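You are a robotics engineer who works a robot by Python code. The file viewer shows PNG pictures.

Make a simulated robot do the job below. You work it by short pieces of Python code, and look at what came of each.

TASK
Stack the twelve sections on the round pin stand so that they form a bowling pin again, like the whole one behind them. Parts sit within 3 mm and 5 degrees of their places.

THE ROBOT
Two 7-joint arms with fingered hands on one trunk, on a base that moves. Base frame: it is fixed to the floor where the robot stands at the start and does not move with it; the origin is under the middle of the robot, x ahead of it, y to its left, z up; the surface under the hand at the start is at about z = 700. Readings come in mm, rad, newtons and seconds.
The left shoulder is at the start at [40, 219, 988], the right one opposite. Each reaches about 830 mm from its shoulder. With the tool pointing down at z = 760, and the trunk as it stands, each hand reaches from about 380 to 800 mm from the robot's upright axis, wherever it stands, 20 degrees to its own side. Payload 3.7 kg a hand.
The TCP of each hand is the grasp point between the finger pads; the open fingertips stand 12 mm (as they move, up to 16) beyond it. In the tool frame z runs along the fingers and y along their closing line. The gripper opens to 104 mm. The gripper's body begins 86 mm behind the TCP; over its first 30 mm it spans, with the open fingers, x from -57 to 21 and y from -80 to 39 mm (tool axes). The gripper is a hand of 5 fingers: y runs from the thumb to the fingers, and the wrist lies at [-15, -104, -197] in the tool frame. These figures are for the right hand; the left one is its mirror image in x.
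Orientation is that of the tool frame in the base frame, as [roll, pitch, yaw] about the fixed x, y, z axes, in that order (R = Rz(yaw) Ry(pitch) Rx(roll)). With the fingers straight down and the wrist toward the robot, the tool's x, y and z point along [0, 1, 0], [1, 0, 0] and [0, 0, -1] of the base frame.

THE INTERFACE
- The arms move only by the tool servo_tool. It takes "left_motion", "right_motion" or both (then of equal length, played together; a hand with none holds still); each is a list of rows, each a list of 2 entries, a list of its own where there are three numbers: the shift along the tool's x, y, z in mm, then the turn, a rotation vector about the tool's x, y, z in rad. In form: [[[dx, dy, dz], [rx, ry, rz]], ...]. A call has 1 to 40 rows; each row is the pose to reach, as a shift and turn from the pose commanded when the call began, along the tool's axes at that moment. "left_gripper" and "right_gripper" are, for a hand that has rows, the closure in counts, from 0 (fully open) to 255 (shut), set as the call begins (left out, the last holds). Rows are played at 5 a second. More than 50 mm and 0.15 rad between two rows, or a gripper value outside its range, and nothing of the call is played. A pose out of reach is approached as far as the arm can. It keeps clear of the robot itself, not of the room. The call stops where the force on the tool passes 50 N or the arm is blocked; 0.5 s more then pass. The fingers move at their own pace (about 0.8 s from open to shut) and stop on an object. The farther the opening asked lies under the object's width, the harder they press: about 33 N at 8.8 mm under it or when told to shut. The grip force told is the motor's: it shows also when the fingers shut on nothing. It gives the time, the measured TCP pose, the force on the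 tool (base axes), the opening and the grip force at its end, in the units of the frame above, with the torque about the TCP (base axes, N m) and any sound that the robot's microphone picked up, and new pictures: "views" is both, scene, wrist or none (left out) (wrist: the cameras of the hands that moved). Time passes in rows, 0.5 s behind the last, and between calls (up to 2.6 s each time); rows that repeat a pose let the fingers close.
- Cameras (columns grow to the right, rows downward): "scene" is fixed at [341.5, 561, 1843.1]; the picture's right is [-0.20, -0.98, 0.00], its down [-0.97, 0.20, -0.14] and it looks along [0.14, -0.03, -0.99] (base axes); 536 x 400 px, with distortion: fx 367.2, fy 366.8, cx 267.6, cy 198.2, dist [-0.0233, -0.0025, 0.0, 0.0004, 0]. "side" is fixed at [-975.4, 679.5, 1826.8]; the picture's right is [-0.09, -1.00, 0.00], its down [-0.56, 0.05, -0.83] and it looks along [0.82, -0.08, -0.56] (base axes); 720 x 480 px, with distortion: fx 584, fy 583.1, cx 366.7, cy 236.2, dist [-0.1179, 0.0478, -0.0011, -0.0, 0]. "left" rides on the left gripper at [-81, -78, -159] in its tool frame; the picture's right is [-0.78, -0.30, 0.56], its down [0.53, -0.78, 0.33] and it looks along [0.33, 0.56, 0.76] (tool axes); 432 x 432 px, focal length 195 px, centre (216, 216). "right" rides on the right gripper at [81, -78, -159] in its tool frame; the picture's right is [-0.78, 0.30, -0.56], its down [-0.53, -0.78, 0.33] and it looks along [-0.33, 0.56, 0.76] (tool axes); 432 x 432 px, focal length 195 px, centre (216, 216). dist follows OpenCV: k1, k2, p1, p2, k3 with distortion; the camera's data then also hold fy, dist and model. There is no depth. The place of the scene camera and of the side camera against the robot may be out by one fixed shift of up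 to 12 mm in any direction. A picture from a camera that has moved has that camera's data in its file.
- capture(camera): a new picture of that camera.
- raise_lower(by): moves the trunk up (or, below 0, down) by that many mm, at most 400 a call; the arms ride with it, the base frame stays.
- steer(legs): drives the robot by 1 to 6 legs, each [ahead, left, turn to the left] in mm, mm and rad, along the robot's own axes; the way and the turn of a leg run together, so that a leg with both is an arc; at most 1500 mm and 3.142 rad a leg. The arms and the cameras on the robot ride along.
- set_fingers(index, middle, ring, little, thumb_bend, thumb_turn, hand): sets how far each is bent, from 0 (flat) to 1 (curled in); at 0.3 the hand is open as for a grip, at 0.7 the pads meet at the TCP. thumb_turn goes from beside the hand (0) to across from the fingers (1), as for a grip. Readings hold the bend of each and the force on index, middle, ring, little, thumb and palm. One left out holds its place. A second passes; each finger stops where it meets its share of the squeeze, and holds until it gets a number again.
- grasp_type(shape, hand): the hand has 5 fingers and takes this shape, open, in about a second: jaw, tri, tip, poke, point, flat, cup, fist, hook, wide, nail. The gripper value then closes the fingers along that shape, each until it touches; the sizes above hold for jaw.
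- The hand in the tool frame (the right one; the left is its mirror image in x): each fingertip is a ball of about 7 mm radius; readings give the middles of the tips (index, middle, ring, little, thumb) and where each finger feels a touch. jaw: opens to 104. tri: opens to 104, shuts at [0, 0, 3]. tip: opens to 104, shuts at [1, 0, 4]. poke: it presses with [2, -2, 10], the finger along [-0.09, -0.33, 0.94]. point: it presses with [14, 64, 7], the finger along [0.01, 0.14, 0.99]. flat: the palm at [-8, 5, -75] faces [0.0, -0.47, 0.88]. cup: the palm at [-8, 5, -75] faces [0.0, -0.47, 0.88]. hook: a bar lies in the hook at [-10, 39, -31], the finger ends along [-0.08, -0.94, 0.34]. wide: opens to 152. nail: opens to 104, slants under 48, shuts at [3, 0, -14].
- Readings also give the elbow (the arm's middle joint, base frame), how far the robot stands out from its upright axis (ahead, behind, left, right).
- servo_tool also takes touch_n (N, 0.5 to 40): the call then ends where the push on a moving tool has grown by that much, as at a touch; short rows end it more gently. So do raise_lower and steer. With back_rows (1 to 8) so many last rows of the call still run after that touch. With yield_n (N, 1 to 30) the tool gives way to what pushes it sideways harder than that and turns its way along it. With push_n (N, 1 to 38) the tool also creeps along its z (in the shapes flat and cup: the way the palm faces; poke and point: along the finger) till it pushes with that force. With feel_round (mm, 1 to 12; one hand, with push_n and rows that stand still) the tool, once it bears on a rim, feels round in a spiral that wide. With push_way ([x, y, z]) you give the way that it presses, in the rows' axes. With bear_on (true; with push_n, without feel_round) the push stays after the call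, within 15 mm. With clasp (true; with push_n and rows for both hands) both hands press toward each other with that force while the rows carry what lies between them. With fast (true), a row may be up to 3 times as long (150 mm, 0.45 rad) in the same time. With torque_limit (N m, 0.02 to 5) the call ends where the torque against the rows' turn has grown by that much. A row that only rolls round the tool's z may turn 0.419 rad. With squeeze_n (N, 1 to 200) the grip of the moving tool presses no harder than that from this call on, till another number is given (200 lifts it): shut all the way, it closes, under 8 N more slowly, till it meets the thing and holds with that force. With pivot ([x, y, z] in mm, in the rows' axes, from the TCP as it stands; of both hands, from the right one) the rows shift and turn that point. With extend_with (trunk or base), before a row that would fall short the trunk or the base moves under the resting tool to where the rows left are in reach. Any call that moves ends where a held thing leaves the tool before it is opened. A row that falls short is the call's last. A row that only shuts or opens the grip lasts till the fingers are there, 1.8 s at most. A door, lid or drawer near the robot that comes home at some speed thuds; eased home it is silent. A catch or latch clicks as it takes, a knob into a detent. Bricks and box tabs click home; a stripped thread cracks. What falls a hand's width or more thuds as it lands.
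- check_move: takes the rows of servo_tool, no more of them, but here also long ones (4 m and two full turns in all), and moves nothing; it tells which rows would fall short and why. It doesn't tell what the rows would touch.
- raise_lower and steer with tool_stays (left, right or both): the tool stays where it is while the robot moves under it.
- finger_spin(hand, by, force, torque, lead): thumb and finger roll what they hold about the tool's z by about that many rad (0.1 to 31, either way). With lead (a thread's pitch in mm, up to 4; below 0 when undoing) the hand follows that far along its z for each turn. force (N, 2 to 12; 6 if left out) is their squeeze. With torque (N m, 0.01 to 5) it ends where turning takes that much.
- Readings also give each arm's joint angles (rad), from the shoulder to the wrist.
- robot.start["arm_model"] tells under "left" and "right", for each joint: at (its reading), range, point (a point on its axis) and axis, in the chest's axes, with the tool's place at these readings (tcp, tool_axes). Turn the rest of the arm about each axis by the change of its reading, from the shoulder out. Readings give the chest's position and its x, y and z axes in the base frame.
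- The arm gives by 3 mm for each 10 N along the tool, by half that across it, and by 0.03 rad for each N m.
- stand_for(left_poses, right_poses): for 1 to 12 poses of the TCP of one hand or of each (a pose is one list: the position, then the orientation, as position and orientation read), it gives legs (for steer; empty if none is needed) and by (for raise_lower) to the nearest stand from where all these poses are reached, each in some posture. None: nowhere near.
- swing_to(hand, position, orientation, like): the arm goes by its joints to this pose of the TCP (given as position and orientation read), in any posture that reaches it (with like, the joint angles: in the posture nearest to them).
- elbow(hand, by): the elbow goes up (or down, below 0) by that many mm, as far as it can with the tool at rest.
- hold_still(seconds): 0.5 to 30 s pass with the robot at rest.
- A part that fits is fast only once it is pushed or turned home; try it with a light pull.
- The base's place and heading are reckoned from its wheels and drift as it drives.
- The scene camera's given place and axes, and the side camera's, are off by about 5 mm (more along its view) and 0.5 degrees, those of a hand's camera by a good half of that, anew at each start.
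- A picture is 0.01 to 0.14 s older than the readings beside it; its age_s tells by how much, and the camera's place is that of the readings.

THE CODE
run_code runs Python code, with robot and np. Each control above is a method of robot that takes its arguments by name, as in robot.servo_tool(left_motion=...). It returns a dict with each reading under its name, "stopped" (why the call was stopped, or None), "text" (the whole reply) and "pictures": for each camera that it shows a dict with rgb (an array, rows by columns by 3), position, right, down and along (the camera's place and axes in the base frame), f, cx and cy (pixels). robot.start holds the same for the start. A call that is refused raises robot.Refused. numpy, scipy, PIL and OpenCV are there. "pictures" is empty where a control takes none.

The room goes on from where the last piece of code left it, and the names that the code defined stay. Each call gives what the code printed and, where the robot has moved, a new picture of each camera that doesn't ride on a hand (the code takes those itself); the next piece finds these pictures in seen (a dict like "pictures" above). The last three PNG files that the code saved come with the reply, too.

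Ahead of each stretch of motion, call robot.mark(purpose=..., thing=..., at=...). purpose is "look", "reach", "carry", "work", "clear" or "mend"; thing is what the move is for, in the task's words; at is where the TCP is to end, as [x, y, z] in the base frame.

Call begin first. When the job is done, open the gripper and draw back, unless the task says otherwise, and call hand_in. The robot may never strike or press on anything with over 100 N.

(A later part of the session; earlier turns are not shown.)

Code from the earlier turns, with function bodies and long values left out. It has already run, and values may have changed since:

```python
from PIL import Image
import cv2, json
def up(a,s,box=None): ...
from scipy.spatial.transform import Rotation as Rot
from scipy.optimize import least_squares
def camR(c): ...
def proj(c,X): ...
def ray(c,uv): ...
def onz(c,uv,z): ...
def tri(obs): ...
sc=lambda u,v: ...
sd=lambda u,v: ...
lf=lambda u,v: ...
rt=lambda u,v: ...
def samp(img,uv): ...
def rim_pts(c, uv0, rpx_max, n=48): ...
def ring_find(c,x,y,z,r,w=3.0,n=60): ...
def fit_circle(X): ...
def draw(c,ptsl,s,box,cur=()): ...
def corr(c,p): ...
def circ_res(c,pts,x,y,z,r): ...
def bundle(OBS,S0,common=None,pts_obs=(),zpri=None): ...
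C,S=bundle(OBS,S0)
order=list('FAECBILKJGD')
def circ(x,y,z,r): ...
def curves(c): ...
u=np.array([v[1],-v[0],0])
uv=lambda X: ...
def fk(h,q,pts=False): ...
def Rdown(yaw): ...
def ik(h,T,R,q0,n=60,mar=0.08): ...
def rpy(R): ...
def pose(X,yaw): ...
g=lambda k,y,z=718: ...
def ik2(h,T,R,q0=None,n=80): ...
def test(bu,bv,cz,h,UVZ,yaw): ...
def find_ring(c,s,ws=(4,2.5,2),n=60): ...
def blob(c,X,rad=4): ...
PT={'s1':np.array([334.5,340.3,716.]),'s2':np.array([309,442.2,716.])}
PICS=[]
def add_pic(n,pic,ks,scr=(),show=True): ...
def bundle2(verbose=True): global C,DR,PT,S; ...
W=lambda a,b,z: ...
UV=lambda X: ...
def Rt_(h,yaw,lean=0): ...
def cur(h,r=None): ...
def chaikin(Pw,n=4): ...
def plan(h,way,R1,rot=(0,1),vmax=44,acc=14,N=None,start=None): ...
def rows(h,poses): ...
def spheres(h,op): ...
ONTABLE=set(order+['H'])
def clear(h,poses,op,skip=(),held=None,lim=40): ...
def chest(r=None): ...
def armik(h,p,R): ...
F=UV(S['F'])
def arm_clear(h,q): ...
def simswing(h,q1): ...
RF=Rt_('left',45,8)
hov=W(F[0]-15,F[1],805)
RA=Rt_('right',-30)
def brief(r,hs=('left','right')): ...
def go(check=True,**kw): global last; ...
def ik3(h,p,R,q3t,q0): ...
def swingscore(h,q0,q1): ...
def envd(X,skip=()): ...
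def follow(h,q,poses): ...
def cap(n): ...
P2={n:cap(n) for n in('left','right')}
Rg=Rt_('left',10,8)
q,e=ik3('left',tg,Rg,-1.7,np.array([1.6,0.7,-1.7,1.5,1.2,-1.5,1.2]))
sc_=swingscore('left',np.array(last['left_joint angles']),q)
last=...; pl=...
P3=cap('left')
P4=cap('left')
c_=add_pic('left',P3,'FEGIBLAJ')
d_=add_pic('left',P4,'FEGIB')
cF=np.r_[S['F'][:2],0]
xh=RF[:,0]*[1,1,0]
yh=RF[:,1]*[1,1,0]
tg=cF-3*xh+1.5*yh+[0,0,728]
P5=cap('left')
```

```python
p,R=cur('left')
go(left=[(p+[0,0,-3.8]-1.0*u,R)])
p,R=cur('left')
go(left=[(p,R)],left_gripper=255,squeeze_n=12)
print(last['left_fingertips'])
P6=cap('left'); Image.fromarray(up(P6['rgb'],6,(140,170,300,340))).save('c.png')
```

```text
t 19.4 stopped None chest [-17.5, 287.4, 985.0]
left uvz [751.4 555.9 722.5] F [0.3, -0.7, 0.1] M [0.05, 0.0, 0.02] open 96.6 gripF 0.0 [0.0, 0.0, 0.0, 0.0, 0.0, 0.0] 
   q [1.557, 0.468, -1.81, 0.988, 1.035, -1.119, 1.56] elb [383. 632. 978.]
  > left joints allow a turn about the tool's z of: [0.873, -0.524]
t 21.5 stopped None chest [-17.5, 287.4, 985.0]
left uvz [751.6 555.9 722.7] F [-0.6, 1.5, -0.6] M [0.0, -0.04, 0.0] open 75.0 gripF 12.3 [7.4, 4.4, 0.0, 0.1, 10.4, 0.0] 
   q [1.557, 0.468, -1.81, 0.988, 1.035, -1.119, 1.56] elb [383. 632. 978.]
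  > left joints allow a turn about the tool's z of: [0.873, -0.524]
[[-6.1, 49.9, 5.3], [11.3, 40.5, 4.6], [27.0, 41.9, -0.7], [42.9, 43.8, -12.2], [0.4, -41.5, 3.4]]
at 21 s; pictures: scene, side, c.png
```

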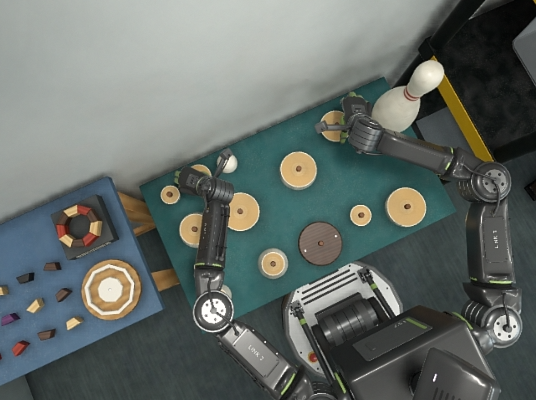

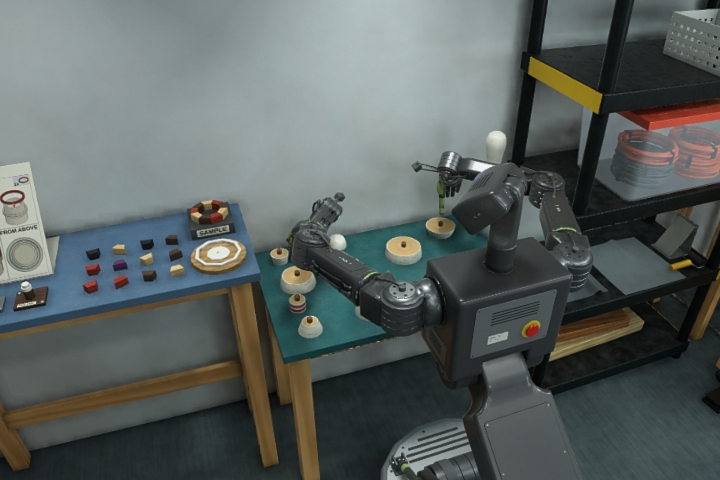

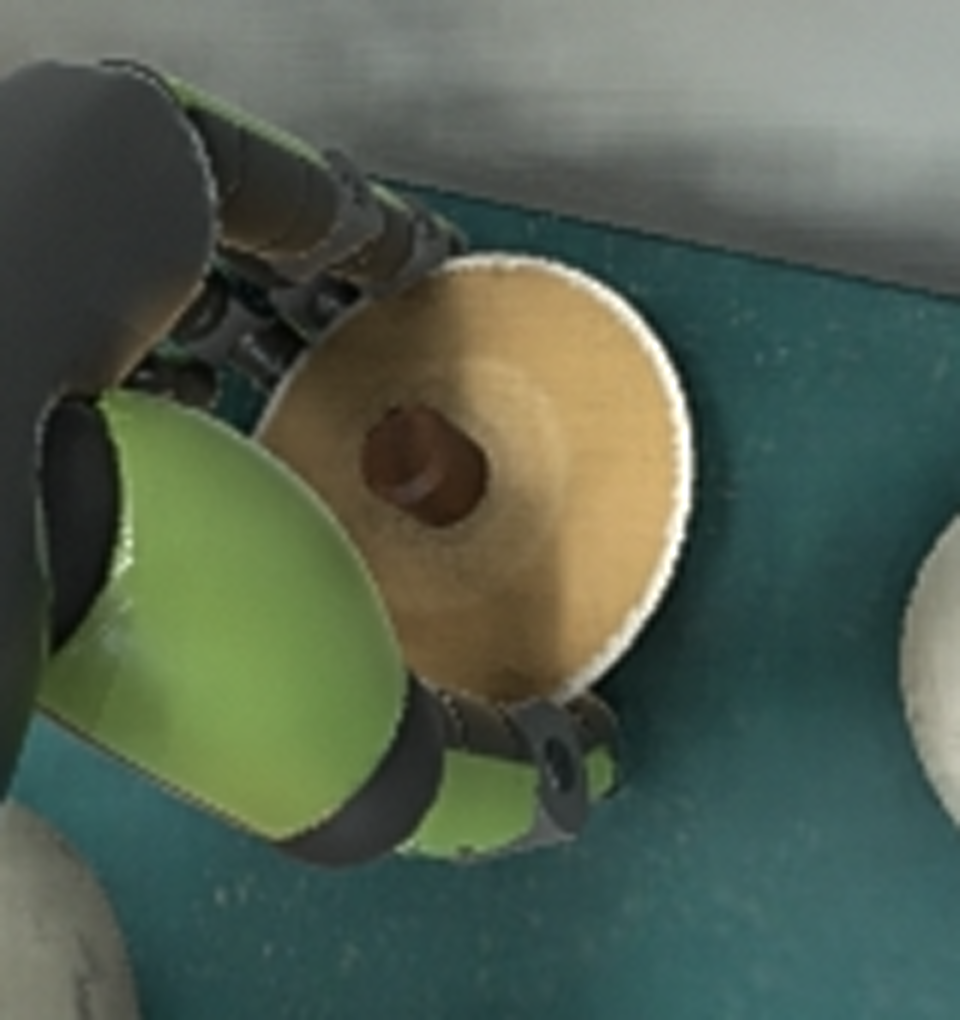

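```python
def ring_find3(c,ctr,nrm,r,w=3.0,n=120):
    nrm=nrm/np.linalg.norm(nrm); e1=np.cross(nrm,[0,1,0.]); e1/=np.linalg.norm(e1); e2=np.cross(nrm,e1)
    t_=np.linspace(0,2*np.pi,n,endpoint=False)
    p=proj(c,ctr+r*(np.outer(np.cos(t_),e1)+np.outer(np.sin(t_),e2)))
    tg=np.roll(p,-1,0)-np.roll(p,1,0); nr=np.c_[tg[:,1],-tg[:,0]]; nr/=np.linalg.norm(nr,axis=1)[:,None]
    nr*=np.sign(((p-p.mean(0))*nr).sum(1))[:,None]
    t=np.arange(-w-3,w+2.01,0.1); q=p[:,None]+nr[:,None]*t[None,:,None]; s=samp(c['rgb'],q); H_,W_=c['rgb'].shape[:2]; out=[]
    for i in range(n):
        if q[i].min()<1 or q[i,:,0].max()>W_-2 or q[i,:,1].max()>H_-2: continue
        b=s[i,:,2]+0.3*s[i,:,1]; j=30+np.argmax(b[30:-20])
        if j<=31 or j>=len(t)-22: continue
        inn=s[i,j-28]
        if not (inn[0]>1.12*inn[1] and inn[0]>1.35*inn[2] and inn[0]>60): continue
        if b[j]<1.3*b[j-28] or b[j]<1.04*b[j+18]: continue
        if s[i,j,2]<0.7*s[i,j,0]: continue
        # centroid of the ridge above the higher of its two flanks
        base=max(b[j-22:j].min(),b[j:j+20].min()); ww=np.clip(b[j-15:j+16]-(base+0.4*(b[j]-base)),0,None)
        out.append((ww@q[i,j-15:j+16])/ww.sum())
    return np.array(out).reshape(-1,2)
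def res3(c,pts,ctr,nrm,r):
    nrm=nrm/np.linalg.norm(nrm); d=ray(c,pts); X=c['position']+d*(((ctr-c['position'])@nrm)/(d@nrm))[:,None]
    e=X-ctr; un=e/np.linalg.norm(e,axis=1)[:,None]; Q=ctr+un*r
    p=proj(c,Q); t=proj(c,Q+0.5*np.cross(nrm,un))-p; t/=np.linalg.norm(t,axis=1)[:,None]
    nr=np.c_[t[:,1],-t[:,0]]; nr*=np.sign(((proj(c,Q+un)-p)*nr).sum(1))[:,None]
    return ((pts-p)*nr).sum(1)
def fit3(c,ctr,r,tilt_sd=1.0,z_sd=2.0,ws=(5,3,2),n0=(0,0),bias=-0.25,xy_sd=10):
    x0=np.r_[ctr,n0]; x=x0.copy()
    for w in ws:
        pts=ring_find3(c,x[:3],np.r_[np.tan(np.radians(x[3:])),1],r,w)
        if len(pts)<10: print('few',len(pts)); return None
        f=lambda y:np.r_[(res3(c,pts,y[:3],np.r_[np.tan(np.radians(y[3:])),1],r)-bias)/0.2,2*(y[:2]-x0[:2])/xy_sd,2*(y[2]-x0[2])/z_sd,2*(y[3:]-x0[3:])/tilt_sd]
        s=least_squares(f,x,loss='soft_l1'); s=least_squares(f,s.x,loss='cauchy',f_scale=2); x=s.x
    e=s.fun[:len(pts)]*0.2; sd_=2*np.sqrt(np.diag(np.linalg.pinv(s.jac.T@s.jac)))
    return dict(c=x[:3],tilt=x[3:],n=np.r_[np.tan(np.radians(x[3:])),1],pts=pts[abs(e)<0.6],rms=np.sqrt(np.mean(e[abs(e)<0.6]**2)),sd=sd_)
def show(tag,o): print(tag,'ctr',o['c'],'tilt',o['tilt'],'n',len(o['pts']),'rms',round(o['rms'],2),'sd',o['sd'])
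cc=lambda n,p:corr(p,C[n])
for tag,pp in(('hover',P4),('open',P5),('shut',P6)):
    show(tag,fit3(cc('left',pp),S['F'][:3],S['F'][3],0.01,3)); show(tag,fit3(cc('left',pp),S['F'][:3],S['F'][3],3,3))
for p_ in PICS: print(p_['cam'],p_['d'][:3],np.degrees(p_['d'][3:]))
ST=(PT['s1']+PT['s2'])/2
oF=fit3(cc('left',P6),S['F'][:3],S['F'][3],1,1); p,R=cur('left'); inh=R.T@(oF['c']-p); print('in hand',inh)
RP=Rt_('left',-60,8); Su=UV(ST)
stop=W(Su[0]+45,Su[1]+55,800)
pl=plan('left',[p+[0,0,45]-4*u,W(680,520,820),W(520,420,820),stop],RP,rot=(0.15,1))
ONTABLE.discard('F')
print(clear('left',pl,82,held=30),armik('left',stop,RP),armik('left',ST+[0,0,22],RP))
print(robot.check_move(left_motion=rows('left',pl+[(ST+[0,0,22],RP)]))['text'])
```

```text
hover ctr [589.76 717.08 728.48] tilt [-0.  0.] n 120 rms 0.09 sd [0.07 0.14 0.32 0.01 0.01]
hover ctr [589.75 717.08 728.49] tilt [-0.15  0.02] n 120 rms 0.09 sd [0.09 0.2  0.53 0.5  0.49]
open ctr [590.52 716.54 729.21] tilt [ 0. -0.] n 74 rms 0.11 sd [0.1  0.2  0.36 0.01 0.01]
open ctr [590.63 717.   728.27] tilt [-0.06 -0.58] n 75 rms 0.12 sd [0.17 0.63 1.32 0.56 0.79]
shut ctr [592.23 720.1  727.67] tilt [ 0. -0.] n 62 rms 0.25 sd [0.15 0.32 0.66 0.01 0.01]
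shut ctr [592.18 719.59 728.99] tilt [2.22 0.61] n 64 rms 0.15 sd [0.21 0.72 1.39 0.53 0.84]
scene [-0. -0.  0.] [-0.  0. -0.]
side [ 0. -0.  0.] [-0. -0.  0.]
left [-0.12 -0.02 -0.02] [ 0.    0.08 -0.07]
right [ 0.29 -0.01 -0.27] [-0.03 -0.01  0.04]
left [0.27 0.01 0.06] [-0.03 -0.12 -0.02]
right [ 0.02 -0.37 -0.2 ] [0.03 0.06 0.03]
scene [ 0.  0. -0.] [ 0. -0.  0.]
side [-0.  0. -0.] [ 0.  0. -0.]
left [ 0.43 -0.3   0.24] [-0.04 -0.01  0.01]
right [-0.29  0.25  1.66] [ 0.03 -0.03 -0.05]
left [-0.69  0.35  0.04] [0.04 0.01 0.05]
left [-0.06 -0.01 -0.39] [0.05 0.01 0.02]
in hand [ 1.3   1.71 -6.39]
{'wall': (2, 0, 5), 'table': (6, 0, 'held'), 'G': (1, 0, 3), 'H': (31, 2, 'held'), 'E': (38, 4, 'held')} (array([ 1.35,  0.86, -1.28,  2.08,  1.53, -1.09,  0.19]), 0, array([311., 730., 943.])) (array([ 1.19,  0.72, -1.33,  2.2 ,  1.2 , -1.07,  0.44]), 0, array([327., 699., 897.]))
every row is in reach
left fingertips at the last pose, as now bent (base frame): [[347.0, 350.0, 739.0], [353.0, 368.0, 738.0], [365.0, 379.0, 740.0], [379.0, 389.0, 750.0], [288.0, 420.0, 740.0]]
at 21 s; pictures: scene, side
```

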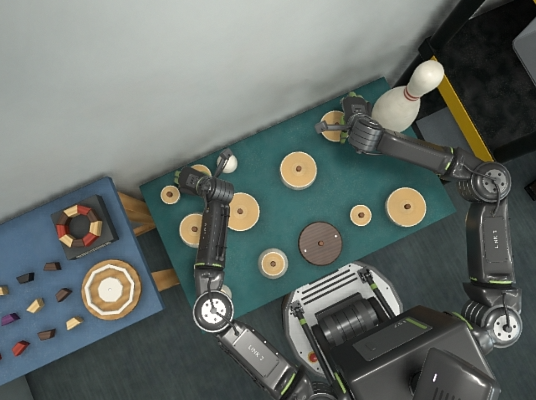

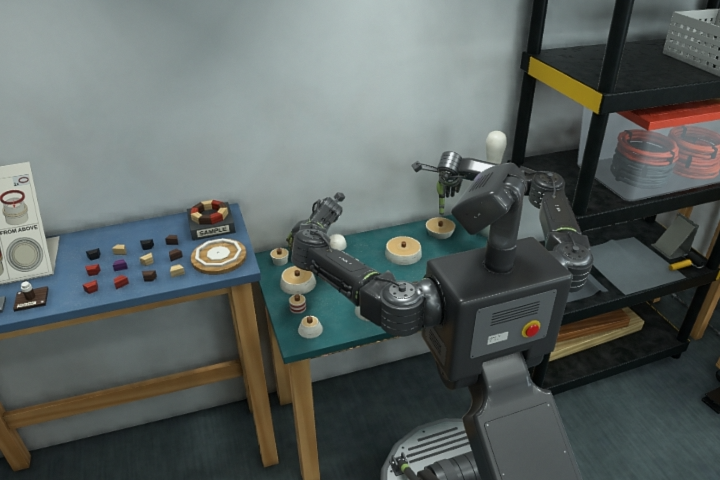

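```python
robot.mark(purpose='carry',thing='bottom section',at=(ST+[0,0,22]).round().tolist())
go(left=pl)
print(last['left_fingertips'])
P7=cap('left'); c=cc('left',P7); p,R=cur('left')
oF=fit3(c,p+R@inh,S['F'][3],4,3); show('held',oF); print('in hand',R.T@(oF['c']-p))
bl={k:blob(c,PT[k],6) for k in PT}; Xs_={k:onz(c,b,PT[k][2])[0] for k,b in bl.items()}; print(Xs_,(Xs_['s1']+Xs_['s2'])/2,np.linalg.norm(Xs_['s1']-Xs_['s2']),np.linalg.norm(PT['s1']-PT['s2']))
m=(Xs_['s1']+Xs_['s2'])/2
Image.fromarray(draw(c,[oF['pts'],list(bl.values())],5,(150,130,400,380),[proj(c,circ(*m[:2],718,66)),proj(c,circ(*m[:2],718,8)),proj(c,circ(*m[:2],731,6))])).save('c.png')
```

```text
t 25.8 stopped None chest [-19.9, 288.4, 987.1]
left uvz [451.1 359.7 802.5] F [-0.1, -0.5, -1.1] M [0.02, -0.01, -0.02] open 72.1 gripF 12.5 [6.8, 4.9, 0.0, 0.0, 11.6, 0.0] 
   q [1.716, 0.873, -1.71, 2.08, 1.672, -0.841, 0.175] elb [ 308.  737. 1016.]
  > left joints allow a turn about the tool's z of: [3.142, -3.316]
[[-5.4, 48.5, 6.9], [10.9, 38.2, 4.7], [27.4, 40.1, -0.7], [43.1, 42.3, -12.7], [-1.4, -39.0, 2.4]]
held ctr [348.79 454.46 810.96] tilt [  2.24 -10.17] n 55 rms 0.15 sd [0.93 0.56 2.11 0.9  0.68]
in hand [-1.06  0.59 -8.39]
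{'s1': array([332.64, 340.86, 719.25]), 's2': array([307.57, 441.37, 719.24])} [320.11 391.12 719.24] 103.59523218726042 103.93285323771076
at 26 s; pictures: scene, side, c.png
```

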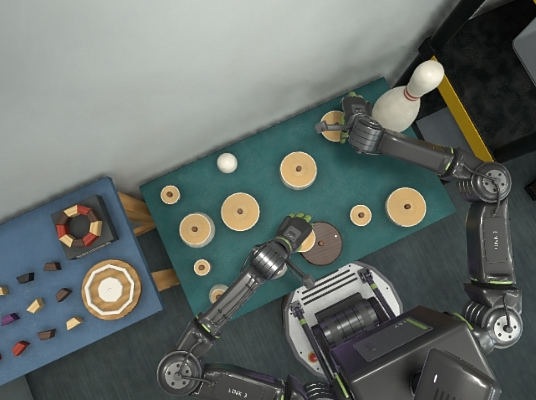

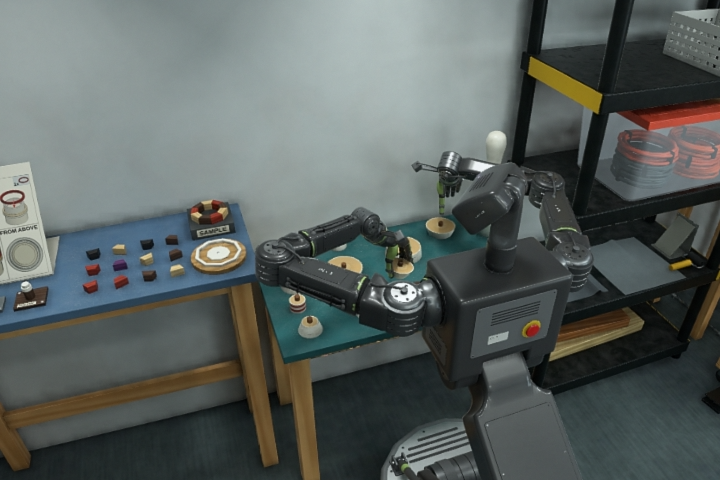

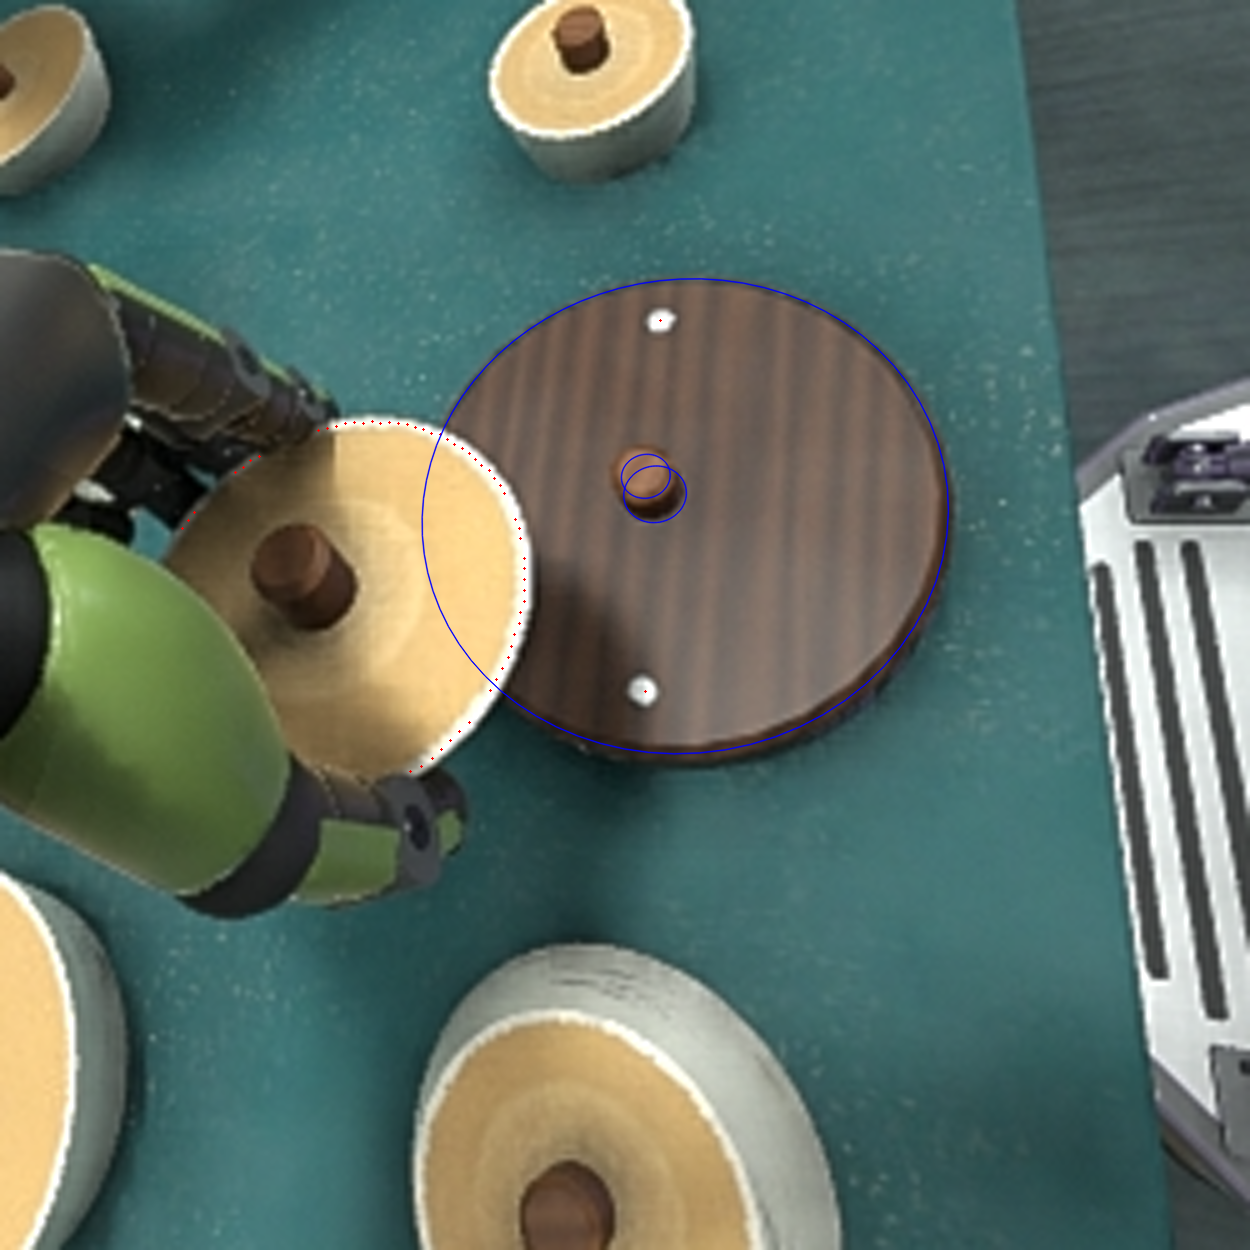

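```python
PEG=np.array([7.8,14.,1.5])
t24=np.linspace(0,2*np.pi,32,endpoint=False); D24=np.c_[np.cos(np.arange(90)*np.pi/45),np.sin(np.arange(90)*np.pi/45)]
def basis(n):
    n=n/np.linalg.norm(n); e1=np.cross(n,[0,1,0.]); e1/=np.linalg.norm(e1); return e1,np.cross(n,e1),n
def circ3(ctr,n,r,h=0,t=t24):
    e1,e2,n=basis(n); return ctr+h*n+r*(np.outer(np.cos(t),e1)+np.outer(np.sin(t),e2))
def peg_model(c,ctr,n,pg=None):
    pg=PEG if pg is None else pg
    return proj(c,np.vstack([circ3(ctr,n,pg[0]),circ3(ctr,n,pg[0],pg[1]-pg[2]),circ3(ctr,n,pg[0]-pg[2],pg[1])]))
def hull_d(M,pts): return (pts@D24.T-(M@D24.T).max(0)).max(1)
def peg_find(c,ctr,n,N=40):
    M=peg_model(c,ctr,n); m=M.mean(0); rad=np.linalg.norm(M-m,axis=1).max()+5
    out=[]; t=np.arange(0,rad+2,0.1)
    for a in np.linspace(0,2*np.pi,N,endpoint=False):
        q=m+np.outer(t,[np.cos(a),np.sin(a)])
        if q.min()<1 or q.max()>min(c['rgb'].shape[:2])-2 and c['rgb'].shape[0]==432: continue
        s=samp(c['rgb'],q); g=np.gradient(np.sqrt(np.maximum(s[:,1],1))); dd=hull_d(M,q); g[abs(dd)>3]=0
        j=np.argmax(g)
        if j<15 or j>len(t)-20: continue
        o=s[j+17]
        if not(o[0]>1.08*o[1] and o[1]>1.15*o[2] and o[1]>1.2*s[j-15,1]): continue
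        lo,hi=s[j-15,1],s[j+17,1]; seg=s[j-15:j+18,1]; k=np.argmax(seg>(lo+hi)/2); out.append(q[j-15+k])
    return np.array(out).reshape(-1,2)
dat=[]
for pic,ks in((P4,'FI'),(P5,'F'),(P2['left'],'EIK'),(P7,'DL'),(P3,'LB')):
    c=cc('left',pic)
    for k in ks:
        o=fit3(c,S[k][:3],S[k][3],0.01,0.3)
        if o is None: continue
        pts=peg_find(c,o['c'],np.array([0,0,1.])); dat.append((c,o['c'],pts))
        s=least_squares(lambda g:hull_d(peg_model(c,o['c'],np.array([0,0,1.]),np.r_[g,1.5]),pts),PEG[:2],loss='soft_l1',f_scale=.3)
        print(k,o['c']-S[k][:3],len(pts),s.x,s.fun.std().round(2))
s=least_squares(lambda g:np.concatenate([hull_d(peg_model(c,x,np.array([0,0,1.]),g),pts) for c,x,pts in dat]),PEG,loss='soft_l1',f_scale=.3); print(s.x,s.fun.std()); PEG=s.x
def fit4(c,ctr,r,n0=(0,0),tilt_sd=5,z_sd=3,xy_sd=10,bias=-0.2):
    o=fit3(c,ctr,r,tilt_sd,z_sd,n0=n0,bias=bias,xy_sd=xy_sd)
    if o is None: return None
    x=np.r_[o['c'],o['tilt']]; x0=np.r_[ctr,n0]; N_=lambda y:np.r_[np.tan(np.radians(y[3:])),1]
    for it in range(2):
        pts=ring_find3(c,x[:3],N_(x),r,2); pp=peg_find(c,x[:3],N_(x))
        f=lambda y:np.r_[(res3(c,pts,y[:3],N_(y),r)-bias)/0.2,hull_d(peg_model(c,y[:3],N_(y)),pp)/0.3 if len(pp) else [],2*(y[:2]-x0[:2])/xy_sd,2*(y[2]-x0[2])/z_sd,2*(y[3:]-x0[3:])/tilt_sd]
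        s=least_squares(f,x,loss='soft_l1'); x=s.x
    e=s.fun[:len(pts)]*0.2; sd_=2*np.sqrt(np.diag(np.linalg.pinv(s.jac.T@s.jac))); n=N_(x)
    return dict(c=x[:3],tilt=x[3:],n=n/np.linalg.norm(n),pts=pts,pp=pp,rms=np.sqrt(np.mean(e**2)),sd=sd_,prms=np.sqrt(np.mean((0.3*s.fun[len(pts):-5])**2)) if len(pp) else 0)
for tag,pp in(('hover',P4),('open',P5),('shut',P6)):
    o=fit4(cc('left',pp),S['F'][:3],S['F'][3]); show(tag,o); print(o['prms'],len(o['pp']))
c=cc('left',P7); oF=fit4(c,oF['c'],S['F'][3],tilt_sd=15); show('held',oF); print(oF['prms'])
P7b=cap('left'); o2=fit4(cc('left',P7b),oF['c'],S['F'][3],tilt_sd=15); show('held again',o2)
hull=lambda M:cv2.convexHull(M.astype(np.float32))[:,0]
Image.fromarray(draw(c,[oF['pts'],oF['pp']],8,(150,190,280,320),[hull(peg_model(c,oF['c'],oF['n']))])).save('c.png')
cs=cc('scene',seen['scene']); cd=cc('side',seen['side'])
cv=lambda c:[proj(c,circ3(oF['c'],oF['n'],41)),proj(c,circ3(oF['c'],oF['n'],26,-30))]
Image.fromarray(np.hstack([draw(cs,[],10,(270,205,350,275),cv(cs)),draw(cd,[],10,(370,230,440,300),cv(cd))])).save('b.png')
```

```text
F [ 0.21  0.3  -0.43] 40 [ 7.98 14.84] 0.13
I [-0.72  1.12 -1.82] 40 [ 7.79 14.83] 0.13
F [ 0.98 -0.13  0.06] 40 [ 7.86 14.5 ] 0.51
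E [-0.25  0.52 -0.26] 40 [ 7.82 15.01] 0.1
I [-0.45  0.69 -0.12] 40 [ 7.77 15.42] 0.14
K [-1.42  1.34 -2.04] 40 [ 7.98 14.84] 0.13
D [ 3.11 -0.3  -3.97] 40 [ 7.77 14.84] 0.13
L [ 2.38  2.3  -2.01] 40 [ 8.   15.09] 0.12
L [-0.11 -0.38 -2.32] 40 [ 7.94 15.79] 0.14
B [ 0.82 -1.14 -1.27] 40 [ 7.85 14.93] 0.11
[ 7.92 13.75  0.43] 0.22596379099632374
hover ctr [589.74 717.2  728.2 ] tilt [-0.22  0.15] n 120 rms 0.09 sd [0.07 0.19 0.5  0.43 0.45]
0.13421805718753319 40
open ctr [590.58 717.04 728.23] tilt [-0.05 -0.48] n 76 rms 0.16 sd [0.09 0.31 0.61 0.45 0.41]
0.5202115964212105 40
shut ctr [592.15 719.68 728.84] tilt [2.17 0.66] n 66 rms 0.19 sd [0.09 0.32 0.6  0.45 0.43]
0.23594692781708215 40
held ctr [349.02 454.33 810.48] tilt [  2.09 -10.25] n 57 rms 0.15 sd [0.32 0.15 0.64 0.39 0.43]
0.29936086880448654
held again ctr [349.05 454.31 810.35] tilt [  2.16 -10.08] n 58 rms 0.12 sd [0.3  0.15 0.62 0.42 0.44]
at 26 s; pictures: c.png, b.png
```

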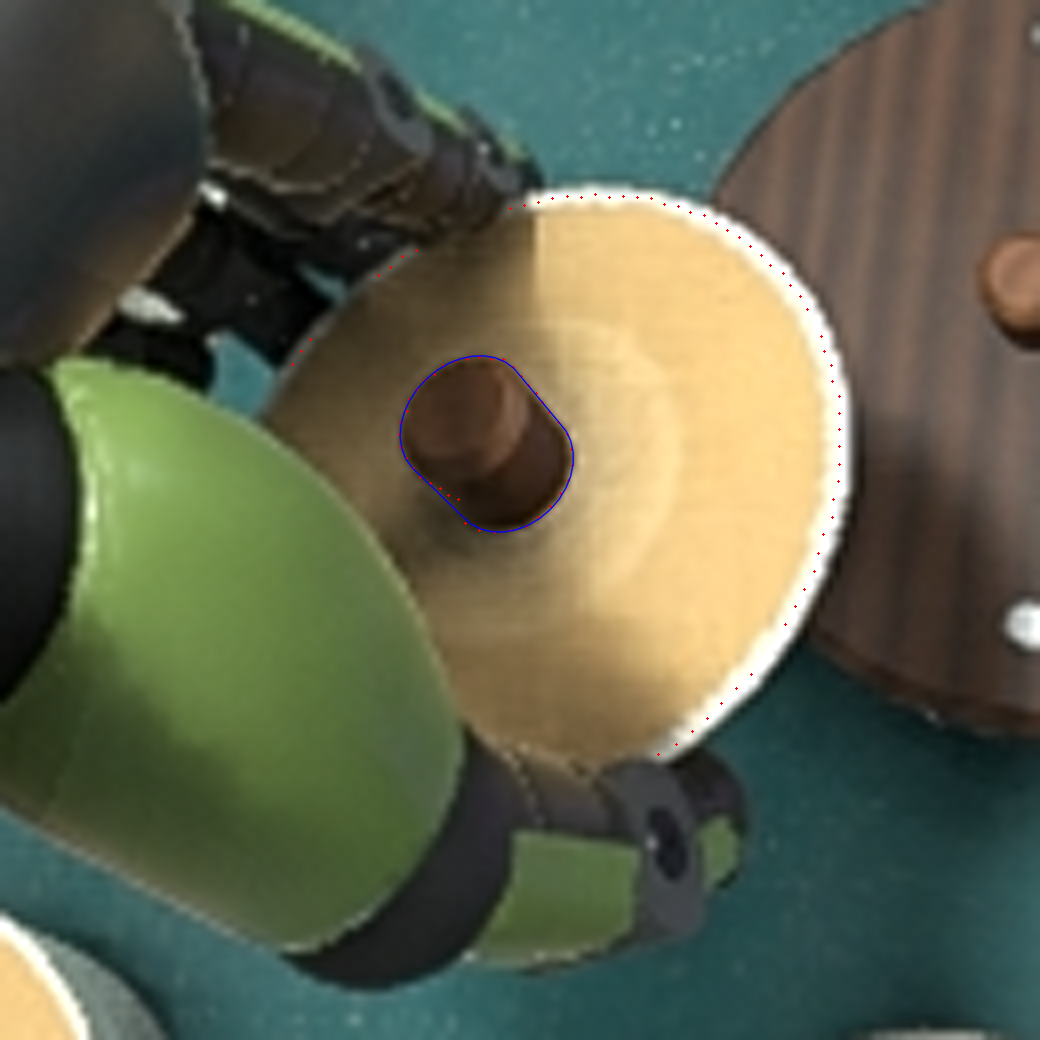

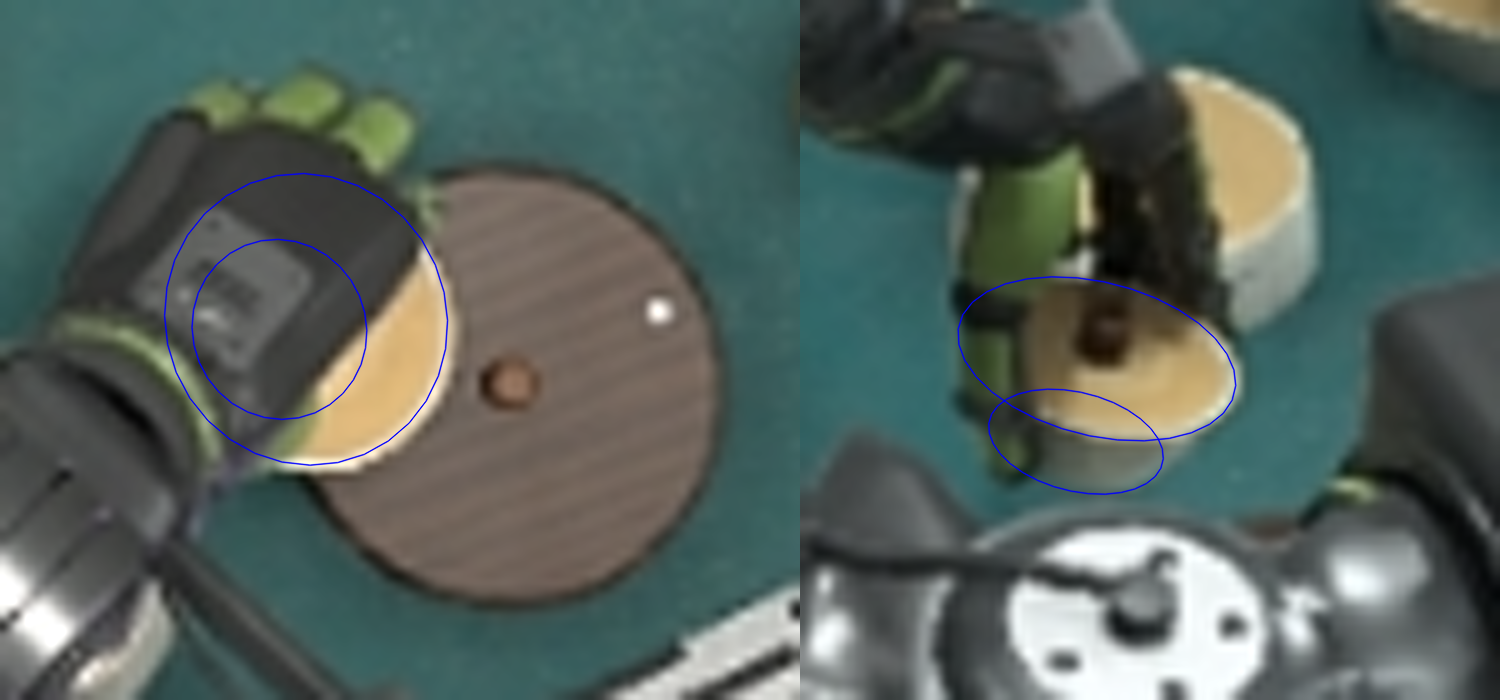

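```python
PEG=np.array([7.9,15.,1.5])
def level_pose(h,o,Hh,bottom):
    p,R=cur(h); n=o['n']; ax=np.cross(n,[0,0,1.]); Q=Rot.from_rotvec(ax/np.linalg.norm(ax)*np.arcsin(np.linalg.norm(ax))).as_matrix()
    b=o['c']-Hh*n; return np.array(bottom)+Q@(p-b),Q@R
def tips_h(h,o,Hh):
    p,R=cur(h); return (((p+np.array(last[h+'_fingertips'])@R.T)-o['c'])@o['n']+Hh-7).round(1)
HS={k:S[k][2]-699.3 for k in order}; print(HS)
print('tip bottoms above section bottom',tips_h('left',oF,HS['F']))
hv,Rv=level_pose('left',oF,HS['F'],[m[0],m[1],743])
robot.mark(purpose='carry',thing='bottom section',at=(hv-[0,0,24]).round().tolist())
p,R=cur('left'); inh=R.T@(oF['c']-p)
go(left=plan('left',[hv+[0,0,14],hv],Rv,vmax=25,acc=10))
P8=cap('left'); c=cc('left',P8); p,R=cur('left')
oF=fit4(c,p+R@inh,S['F'][3]); show('held',oF); print('in hand',R.T@(oF['c']-p),inh,'bottom',oF['c']-HS['F']*oF['n'])
bl={k:blob(c,Xs_[k],6) for k in PT}; print({k:onz(c,b,PT[k][2])[0]-Xs_[k] for k,b in bl.items() if b is not None})
Image.fromarray(draw(c,[oF['pts']],6,(150,170,340,360),[proj(c,circ(*m[:2],719,64.5)),proj(c,circ(*m[:2],699.3,66))])).save('c.png')
```

```text
{'F': np.float64(29.761150530911777), 'A': np.float64(30.383736073762407), 'E': np.float64(31.74484851611146), 'C': np.float64(31.822445054810828), 'B': np.float64(31.806598847916234), 'I': np.float64(31.36629654345245), 'L': np.float64(29.880112861036764), 'K': np.float64(30.34032462178766), 'J': np.float64(31.778774911121104), 'G': np.float64(31.358344297231383), 'D': np.float64(30.73871636635215)}
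tip bottoms above section bottom [16.9 13.6 15.3 23.5  6.8]
t 27.4 stopped None chest [-19.9, 288.3, 987.1]
left uvz [407.5 304.2 763.7] F [0.5, -0.3, -0.8] M [-0.01, 0.0, -0.01] open 72.1 gripF 12.1 [6.2, 5.4, 0.1, 0.1, 11.3, 0.0] 
   q [1.545, 0.841, -1.74, 2.208, 1.356, -0.599, 0.44] elb [315. 727. 980.]
  > left joints allow a turn about the tool's z of: [0.0, -2.269]
held ctr [320.35 391.01 772.18] tilt [-0.25 -0.07] n 61 rms 0.27 sd [0.33 0.25 0.6  0.39 0.44]
in hand [-0.77  1.68 -8.38] [-0.92  0.84 -7.93] bottom [320.48 391.05 742.42]
{'s1': array([ -3.93, -10.58,   0.  ]), 's2': array([-0.17, -0.29,  0.  ])}
at 27 s; pictures: scene, side, c.png
```

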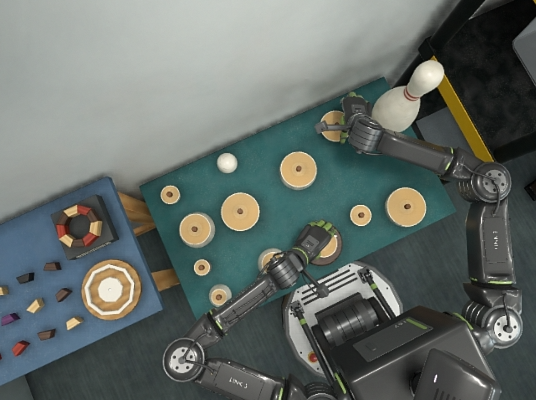

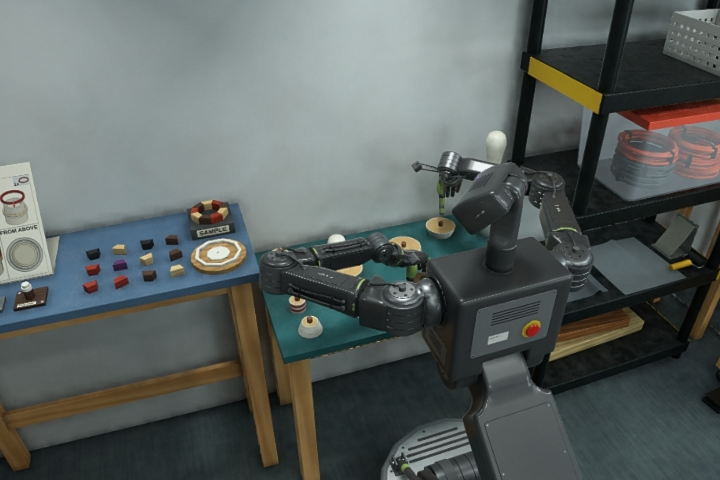

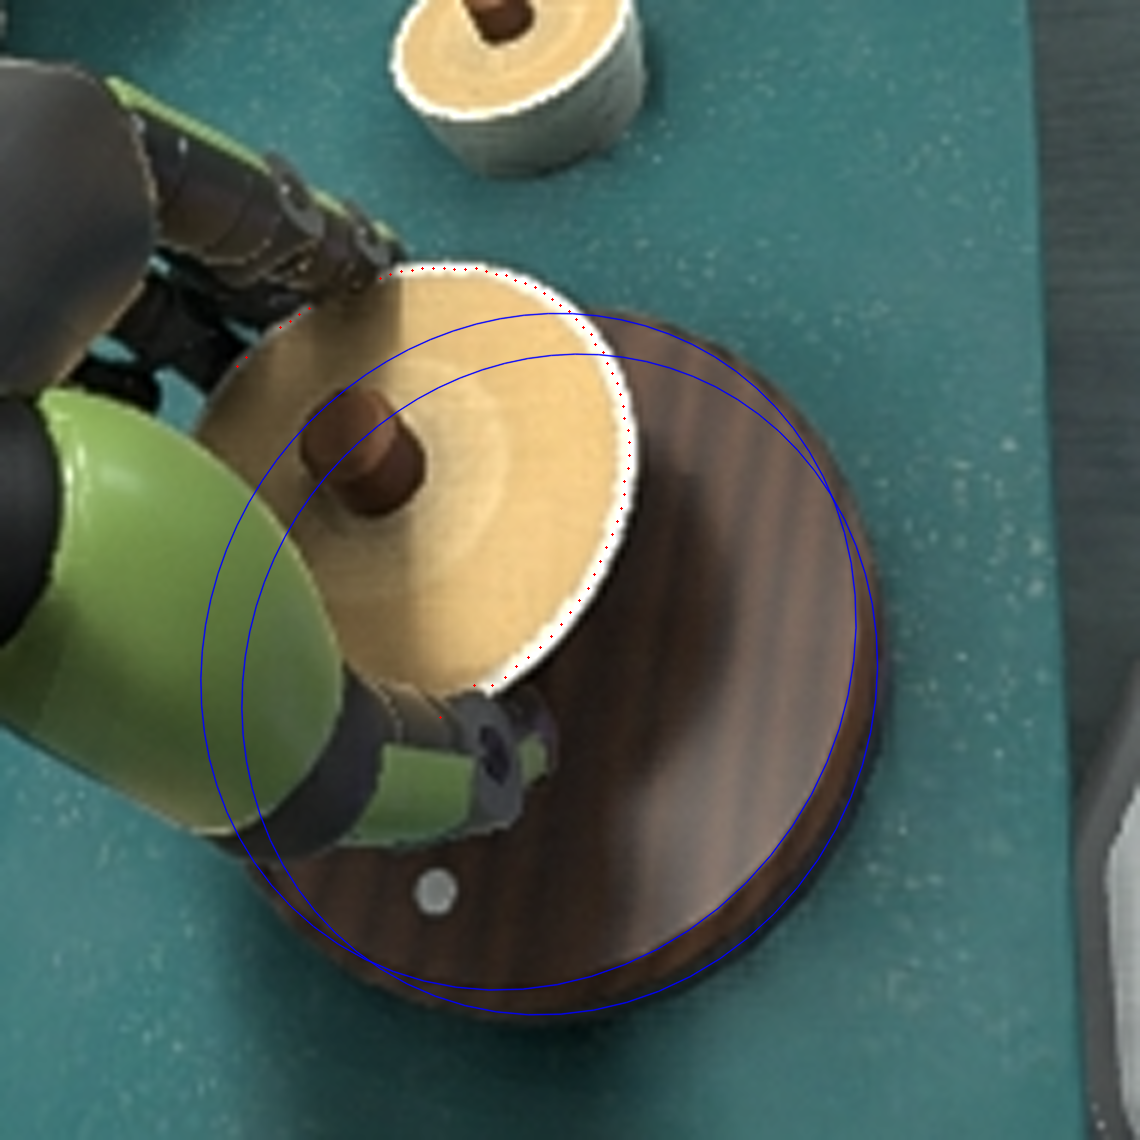

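```python
tb=np.array([m[0]-0.17,m[1]-0.29,742.4]); hv,Rv=level_pose('left',oF,HS['F'],tb); p,R=cur('left')
dz=[3,7,11,14,17,19.5,22,24,25.5]
go(left=[(hv-[0,0,d],Rv) for d in dz],touch_n=4)
print('went down',p[2]-last['left_position'][2])
P9=cap('left'); c=cc('left',P9); p,R=cur('left')
o=fit4(c,p+R@inh,S['F'][3]); show('held',o); print('in hand',R.T@(o['c']-p),'bottom',o['c']-HS['F']*o['n'])
print(onz(c,blob(c,Xs_['s2'],6),PT['s2'][2])[0]-Xs_['s2'])
Image.fromarray(draw(c,[o['pts']],6,(150,170,340,360))).save('c.png')
```

```text
t 29.7 stopped None chest [-19.4, 288.1, 987.1]
left uvz [409.1 302.2 740.6] F [2.5, -1.9, -1.1] M [-0.1, -0.08, 0.0] open 69.4 gripF 12.0 [7.8, 5.6, 0.0, 0.1, 8.2, 0.1] 
   q [1.48, 0.834, -1.759, 2.189, 1.278, -0.562, 0.447] elb [314. 729. 961.]
  > left joints allow a turn about the tool's z of: [0.0, -2.443]
went down 23.100000000000023
held ctr [319.76 387.43 751.08] tilt [-0.03 -6.55] n 63 rms 0.28 sd [0.35 0.27 0.67 0.38 0.44]
in hand [-4.56  1.68 -9.53] bottom [319.77 390.82 721.52]
[-0.56 -0.12  0.  ]
at 30 s; pictures: scene, side, c.png
```

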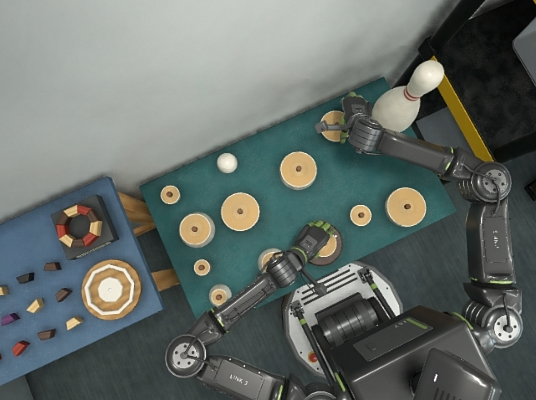

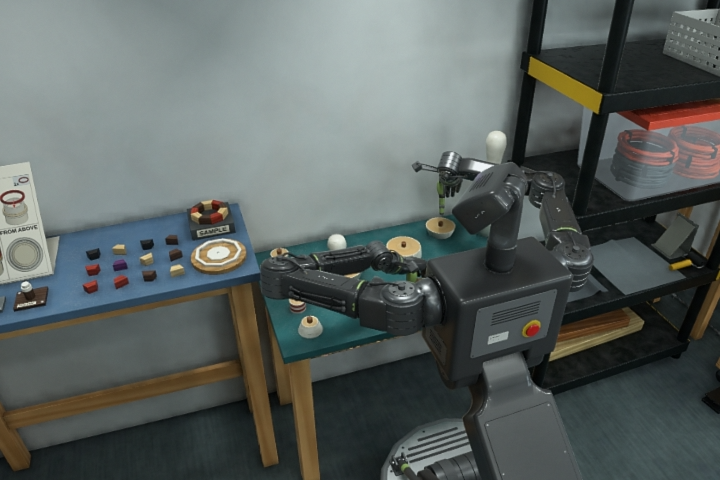

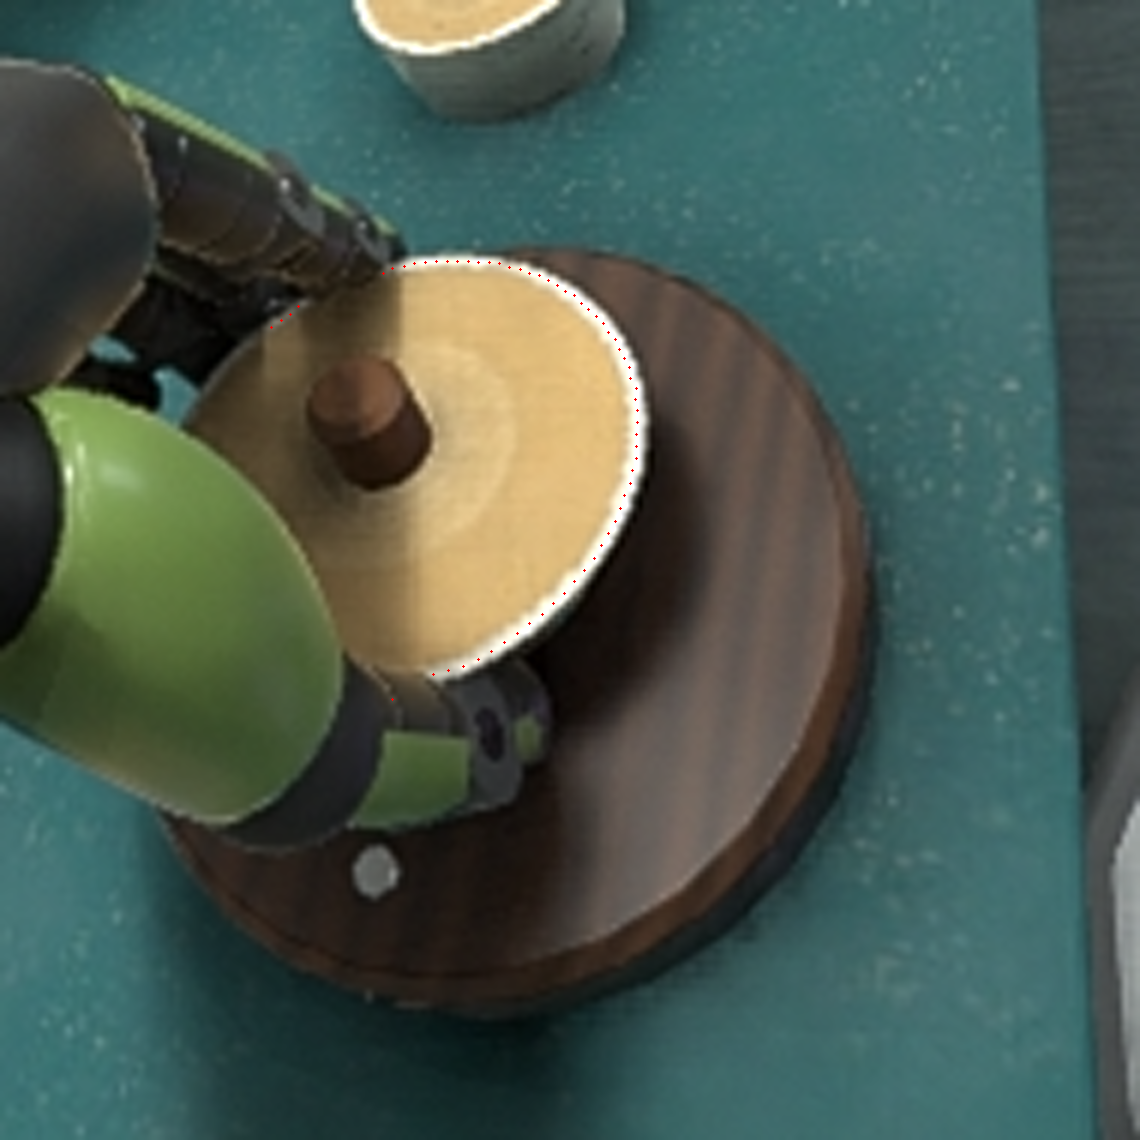

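```python
print(last['left_fingertips'])
robot.mark(purpose='clear',thing='bottom section',at=(p+[0,0,80]).round().tolist())
go(left=[(p,R)],left_gripper=10)
print(last['left_fingertips'])
P10=cap('left'); c=cc('left',P10); p,R=cur('left')
o=fit4(c,np.r_[m[:2],749],S['F'][3]); show('placed',o); print('bottom',o['c']-HS['F']*o['n'])
print(onz(c,blob(c,Xs_['s2'],6),PT['s2'][2])[0]-Xs_['s2'],m)
Image.fromarray(draw(c,[o['pts']],6,(150,170,340,360))).save('c.png')
```

```text
[[-5.6, 49.5, 4.5], [12.0, 38.0, 4.9], [27.4, 40.1, -0.7], [43.1, 42.3, -12.7], [0.2, -34.4, 2.9]]
t 31.2 stopped None chest [-20.0, 288.3, 987.1]
left uvz [406.  303.5 738.7] F [-0.2, -1.0, 0.2] M [0.02, 0.02, 0.03] open 99.3 gripF 0.1 [0.0, 0.1, 0.1, 0.0, 0.0, 0.0] 
   q [1.482, 0.834, -1.761, 2.19, 1.279, -0.567, 0.447] elb [314. 729. 961.]
  > left joints allow a turn about the tool's z of: [0.0, -2.443]
[[-5.9, 57.7, 2.6], [11.6, 57.1, 3.6], [28.0, 57.0, 0.3], [43.2, 56.0, -18.0], [0.0, -58.5, 2.5]]
placed ctr [320.1  390.16 748.24] tilt [-0.38  0.24] n 66 rms 0.21 sd [0.33 0.26 0.63 0.41 0.45]
bottom [320.3  390.04 718.48]
Traceback (most recent call last):
  File "code29", line 8, in <module>
    print(onz(c,blob(c,Xs_['s2'],6),PT['s2'][2])[0]-Xs_['s2'],m)
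          ~~~^^^^^^^^^^^^^^^^^^^^^^^^^^^^^^^^^^^
  File "code2", line 21, in onz
    d=ray(c,uv); return c['position']+d*((z-c['position'][2])/d[:,2])[:,None]
  File "code2", line 18, in ray
    n=cv2.undistortPoints(uv.reshape(-1,1,2),K,np.array(c.get('dist',np.zeros(5)),float)).reshape(-1,2)
                          ~~~~~~~~~~^^^^^^^^
ValueError: cannot reshape array of size 1 into shape (1,2)
at 31 s; pictures: scene, side
```

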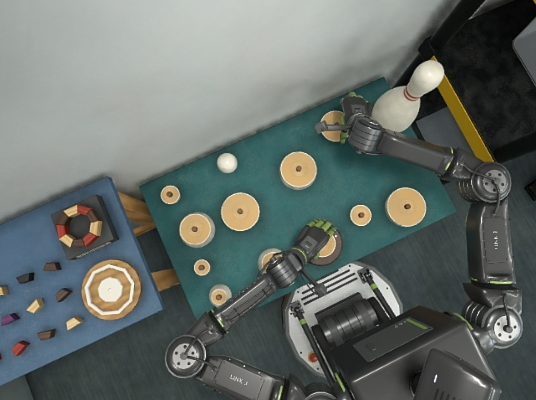

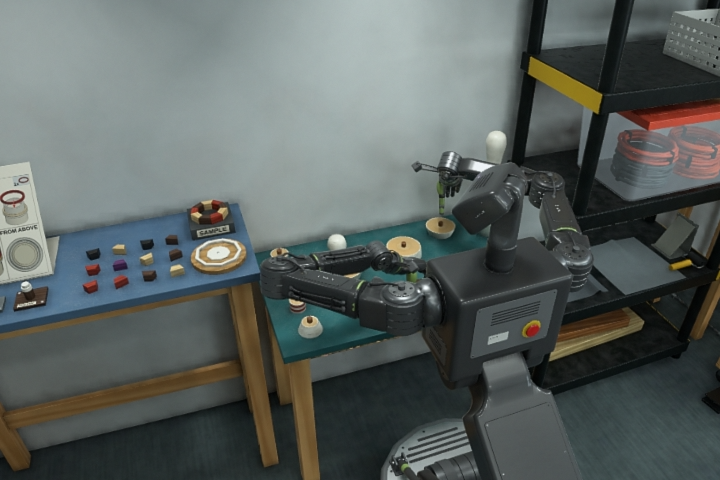

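```python
STACK=['F']; TOP={'F':o}
robot.mark(purpose='reach',thing='second section',at=[float(round(x)) for x in (*S['A'][:2],723)])
last=robot.grasp_type(shape='wide',hand='right'); brief(last,['right']); print(last['right_fingertips'])
PA=cap('right'); oA=fit4(cc('right',PA),S['A'][:3],S['A'][3],tilt_sd=0.01); show('A',oA); print(oA['c']-S['A'][:3])
E_=UV(S['E']); RE=Rt_('left',-55)
p,R=cur('left')
pl=plan('left',[p+[0,0,85],W(E_[0]-8,E_[1],835),W(E_[0]-8,E_[1],815)],RE,rot=(0.25,1))
tg=np.r_[oA['c'][:2],oA['c'][2]-7.5]+4*RA[:,0]
pr=plan('right',[tg+[0,0,60],tg],RA,N=len(pl))
print(len(pl),clear('left',pl[3:],100),clear('right',pr,128,'A'))
```

```text
t 32.1 stopped None chest [-20.0, 288.3, 987.1]
right uvz [700.9 104.3 831.2] F [-0.1, 0.6, -0.4] M [0.02, 0.0, -0.02] open 150.9 gripF 0.0 [0.0, 0.1, 0.0, 0.1, 0.0, 0.0] 
   q [1.686, 0.463, -1.625, 1.272, -2.101, 1.45, -1.775] elb [ 386.  -58. 1023.]
[[6.0, 81.9, -13.5], [-11.2, 81.6, -12.4], [-27.3, 81.3, -15.1], [-45.7, 72.6, -32.2], [1.6, -82.6, -13.5]]
A ctr [671.22 264.31 729.53] tilt [-0. -0.] n 120 rms 0.08 sd [0.1  0.13 0.31 0.01 0.01]
[ 1.53  0.35 -0.15]
11 {} {'wall': (8, 10, 5), 'pin': (34, 3, 10), 'table': (9, 10, 1)}
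at 32 s; pictures: scene, side
```

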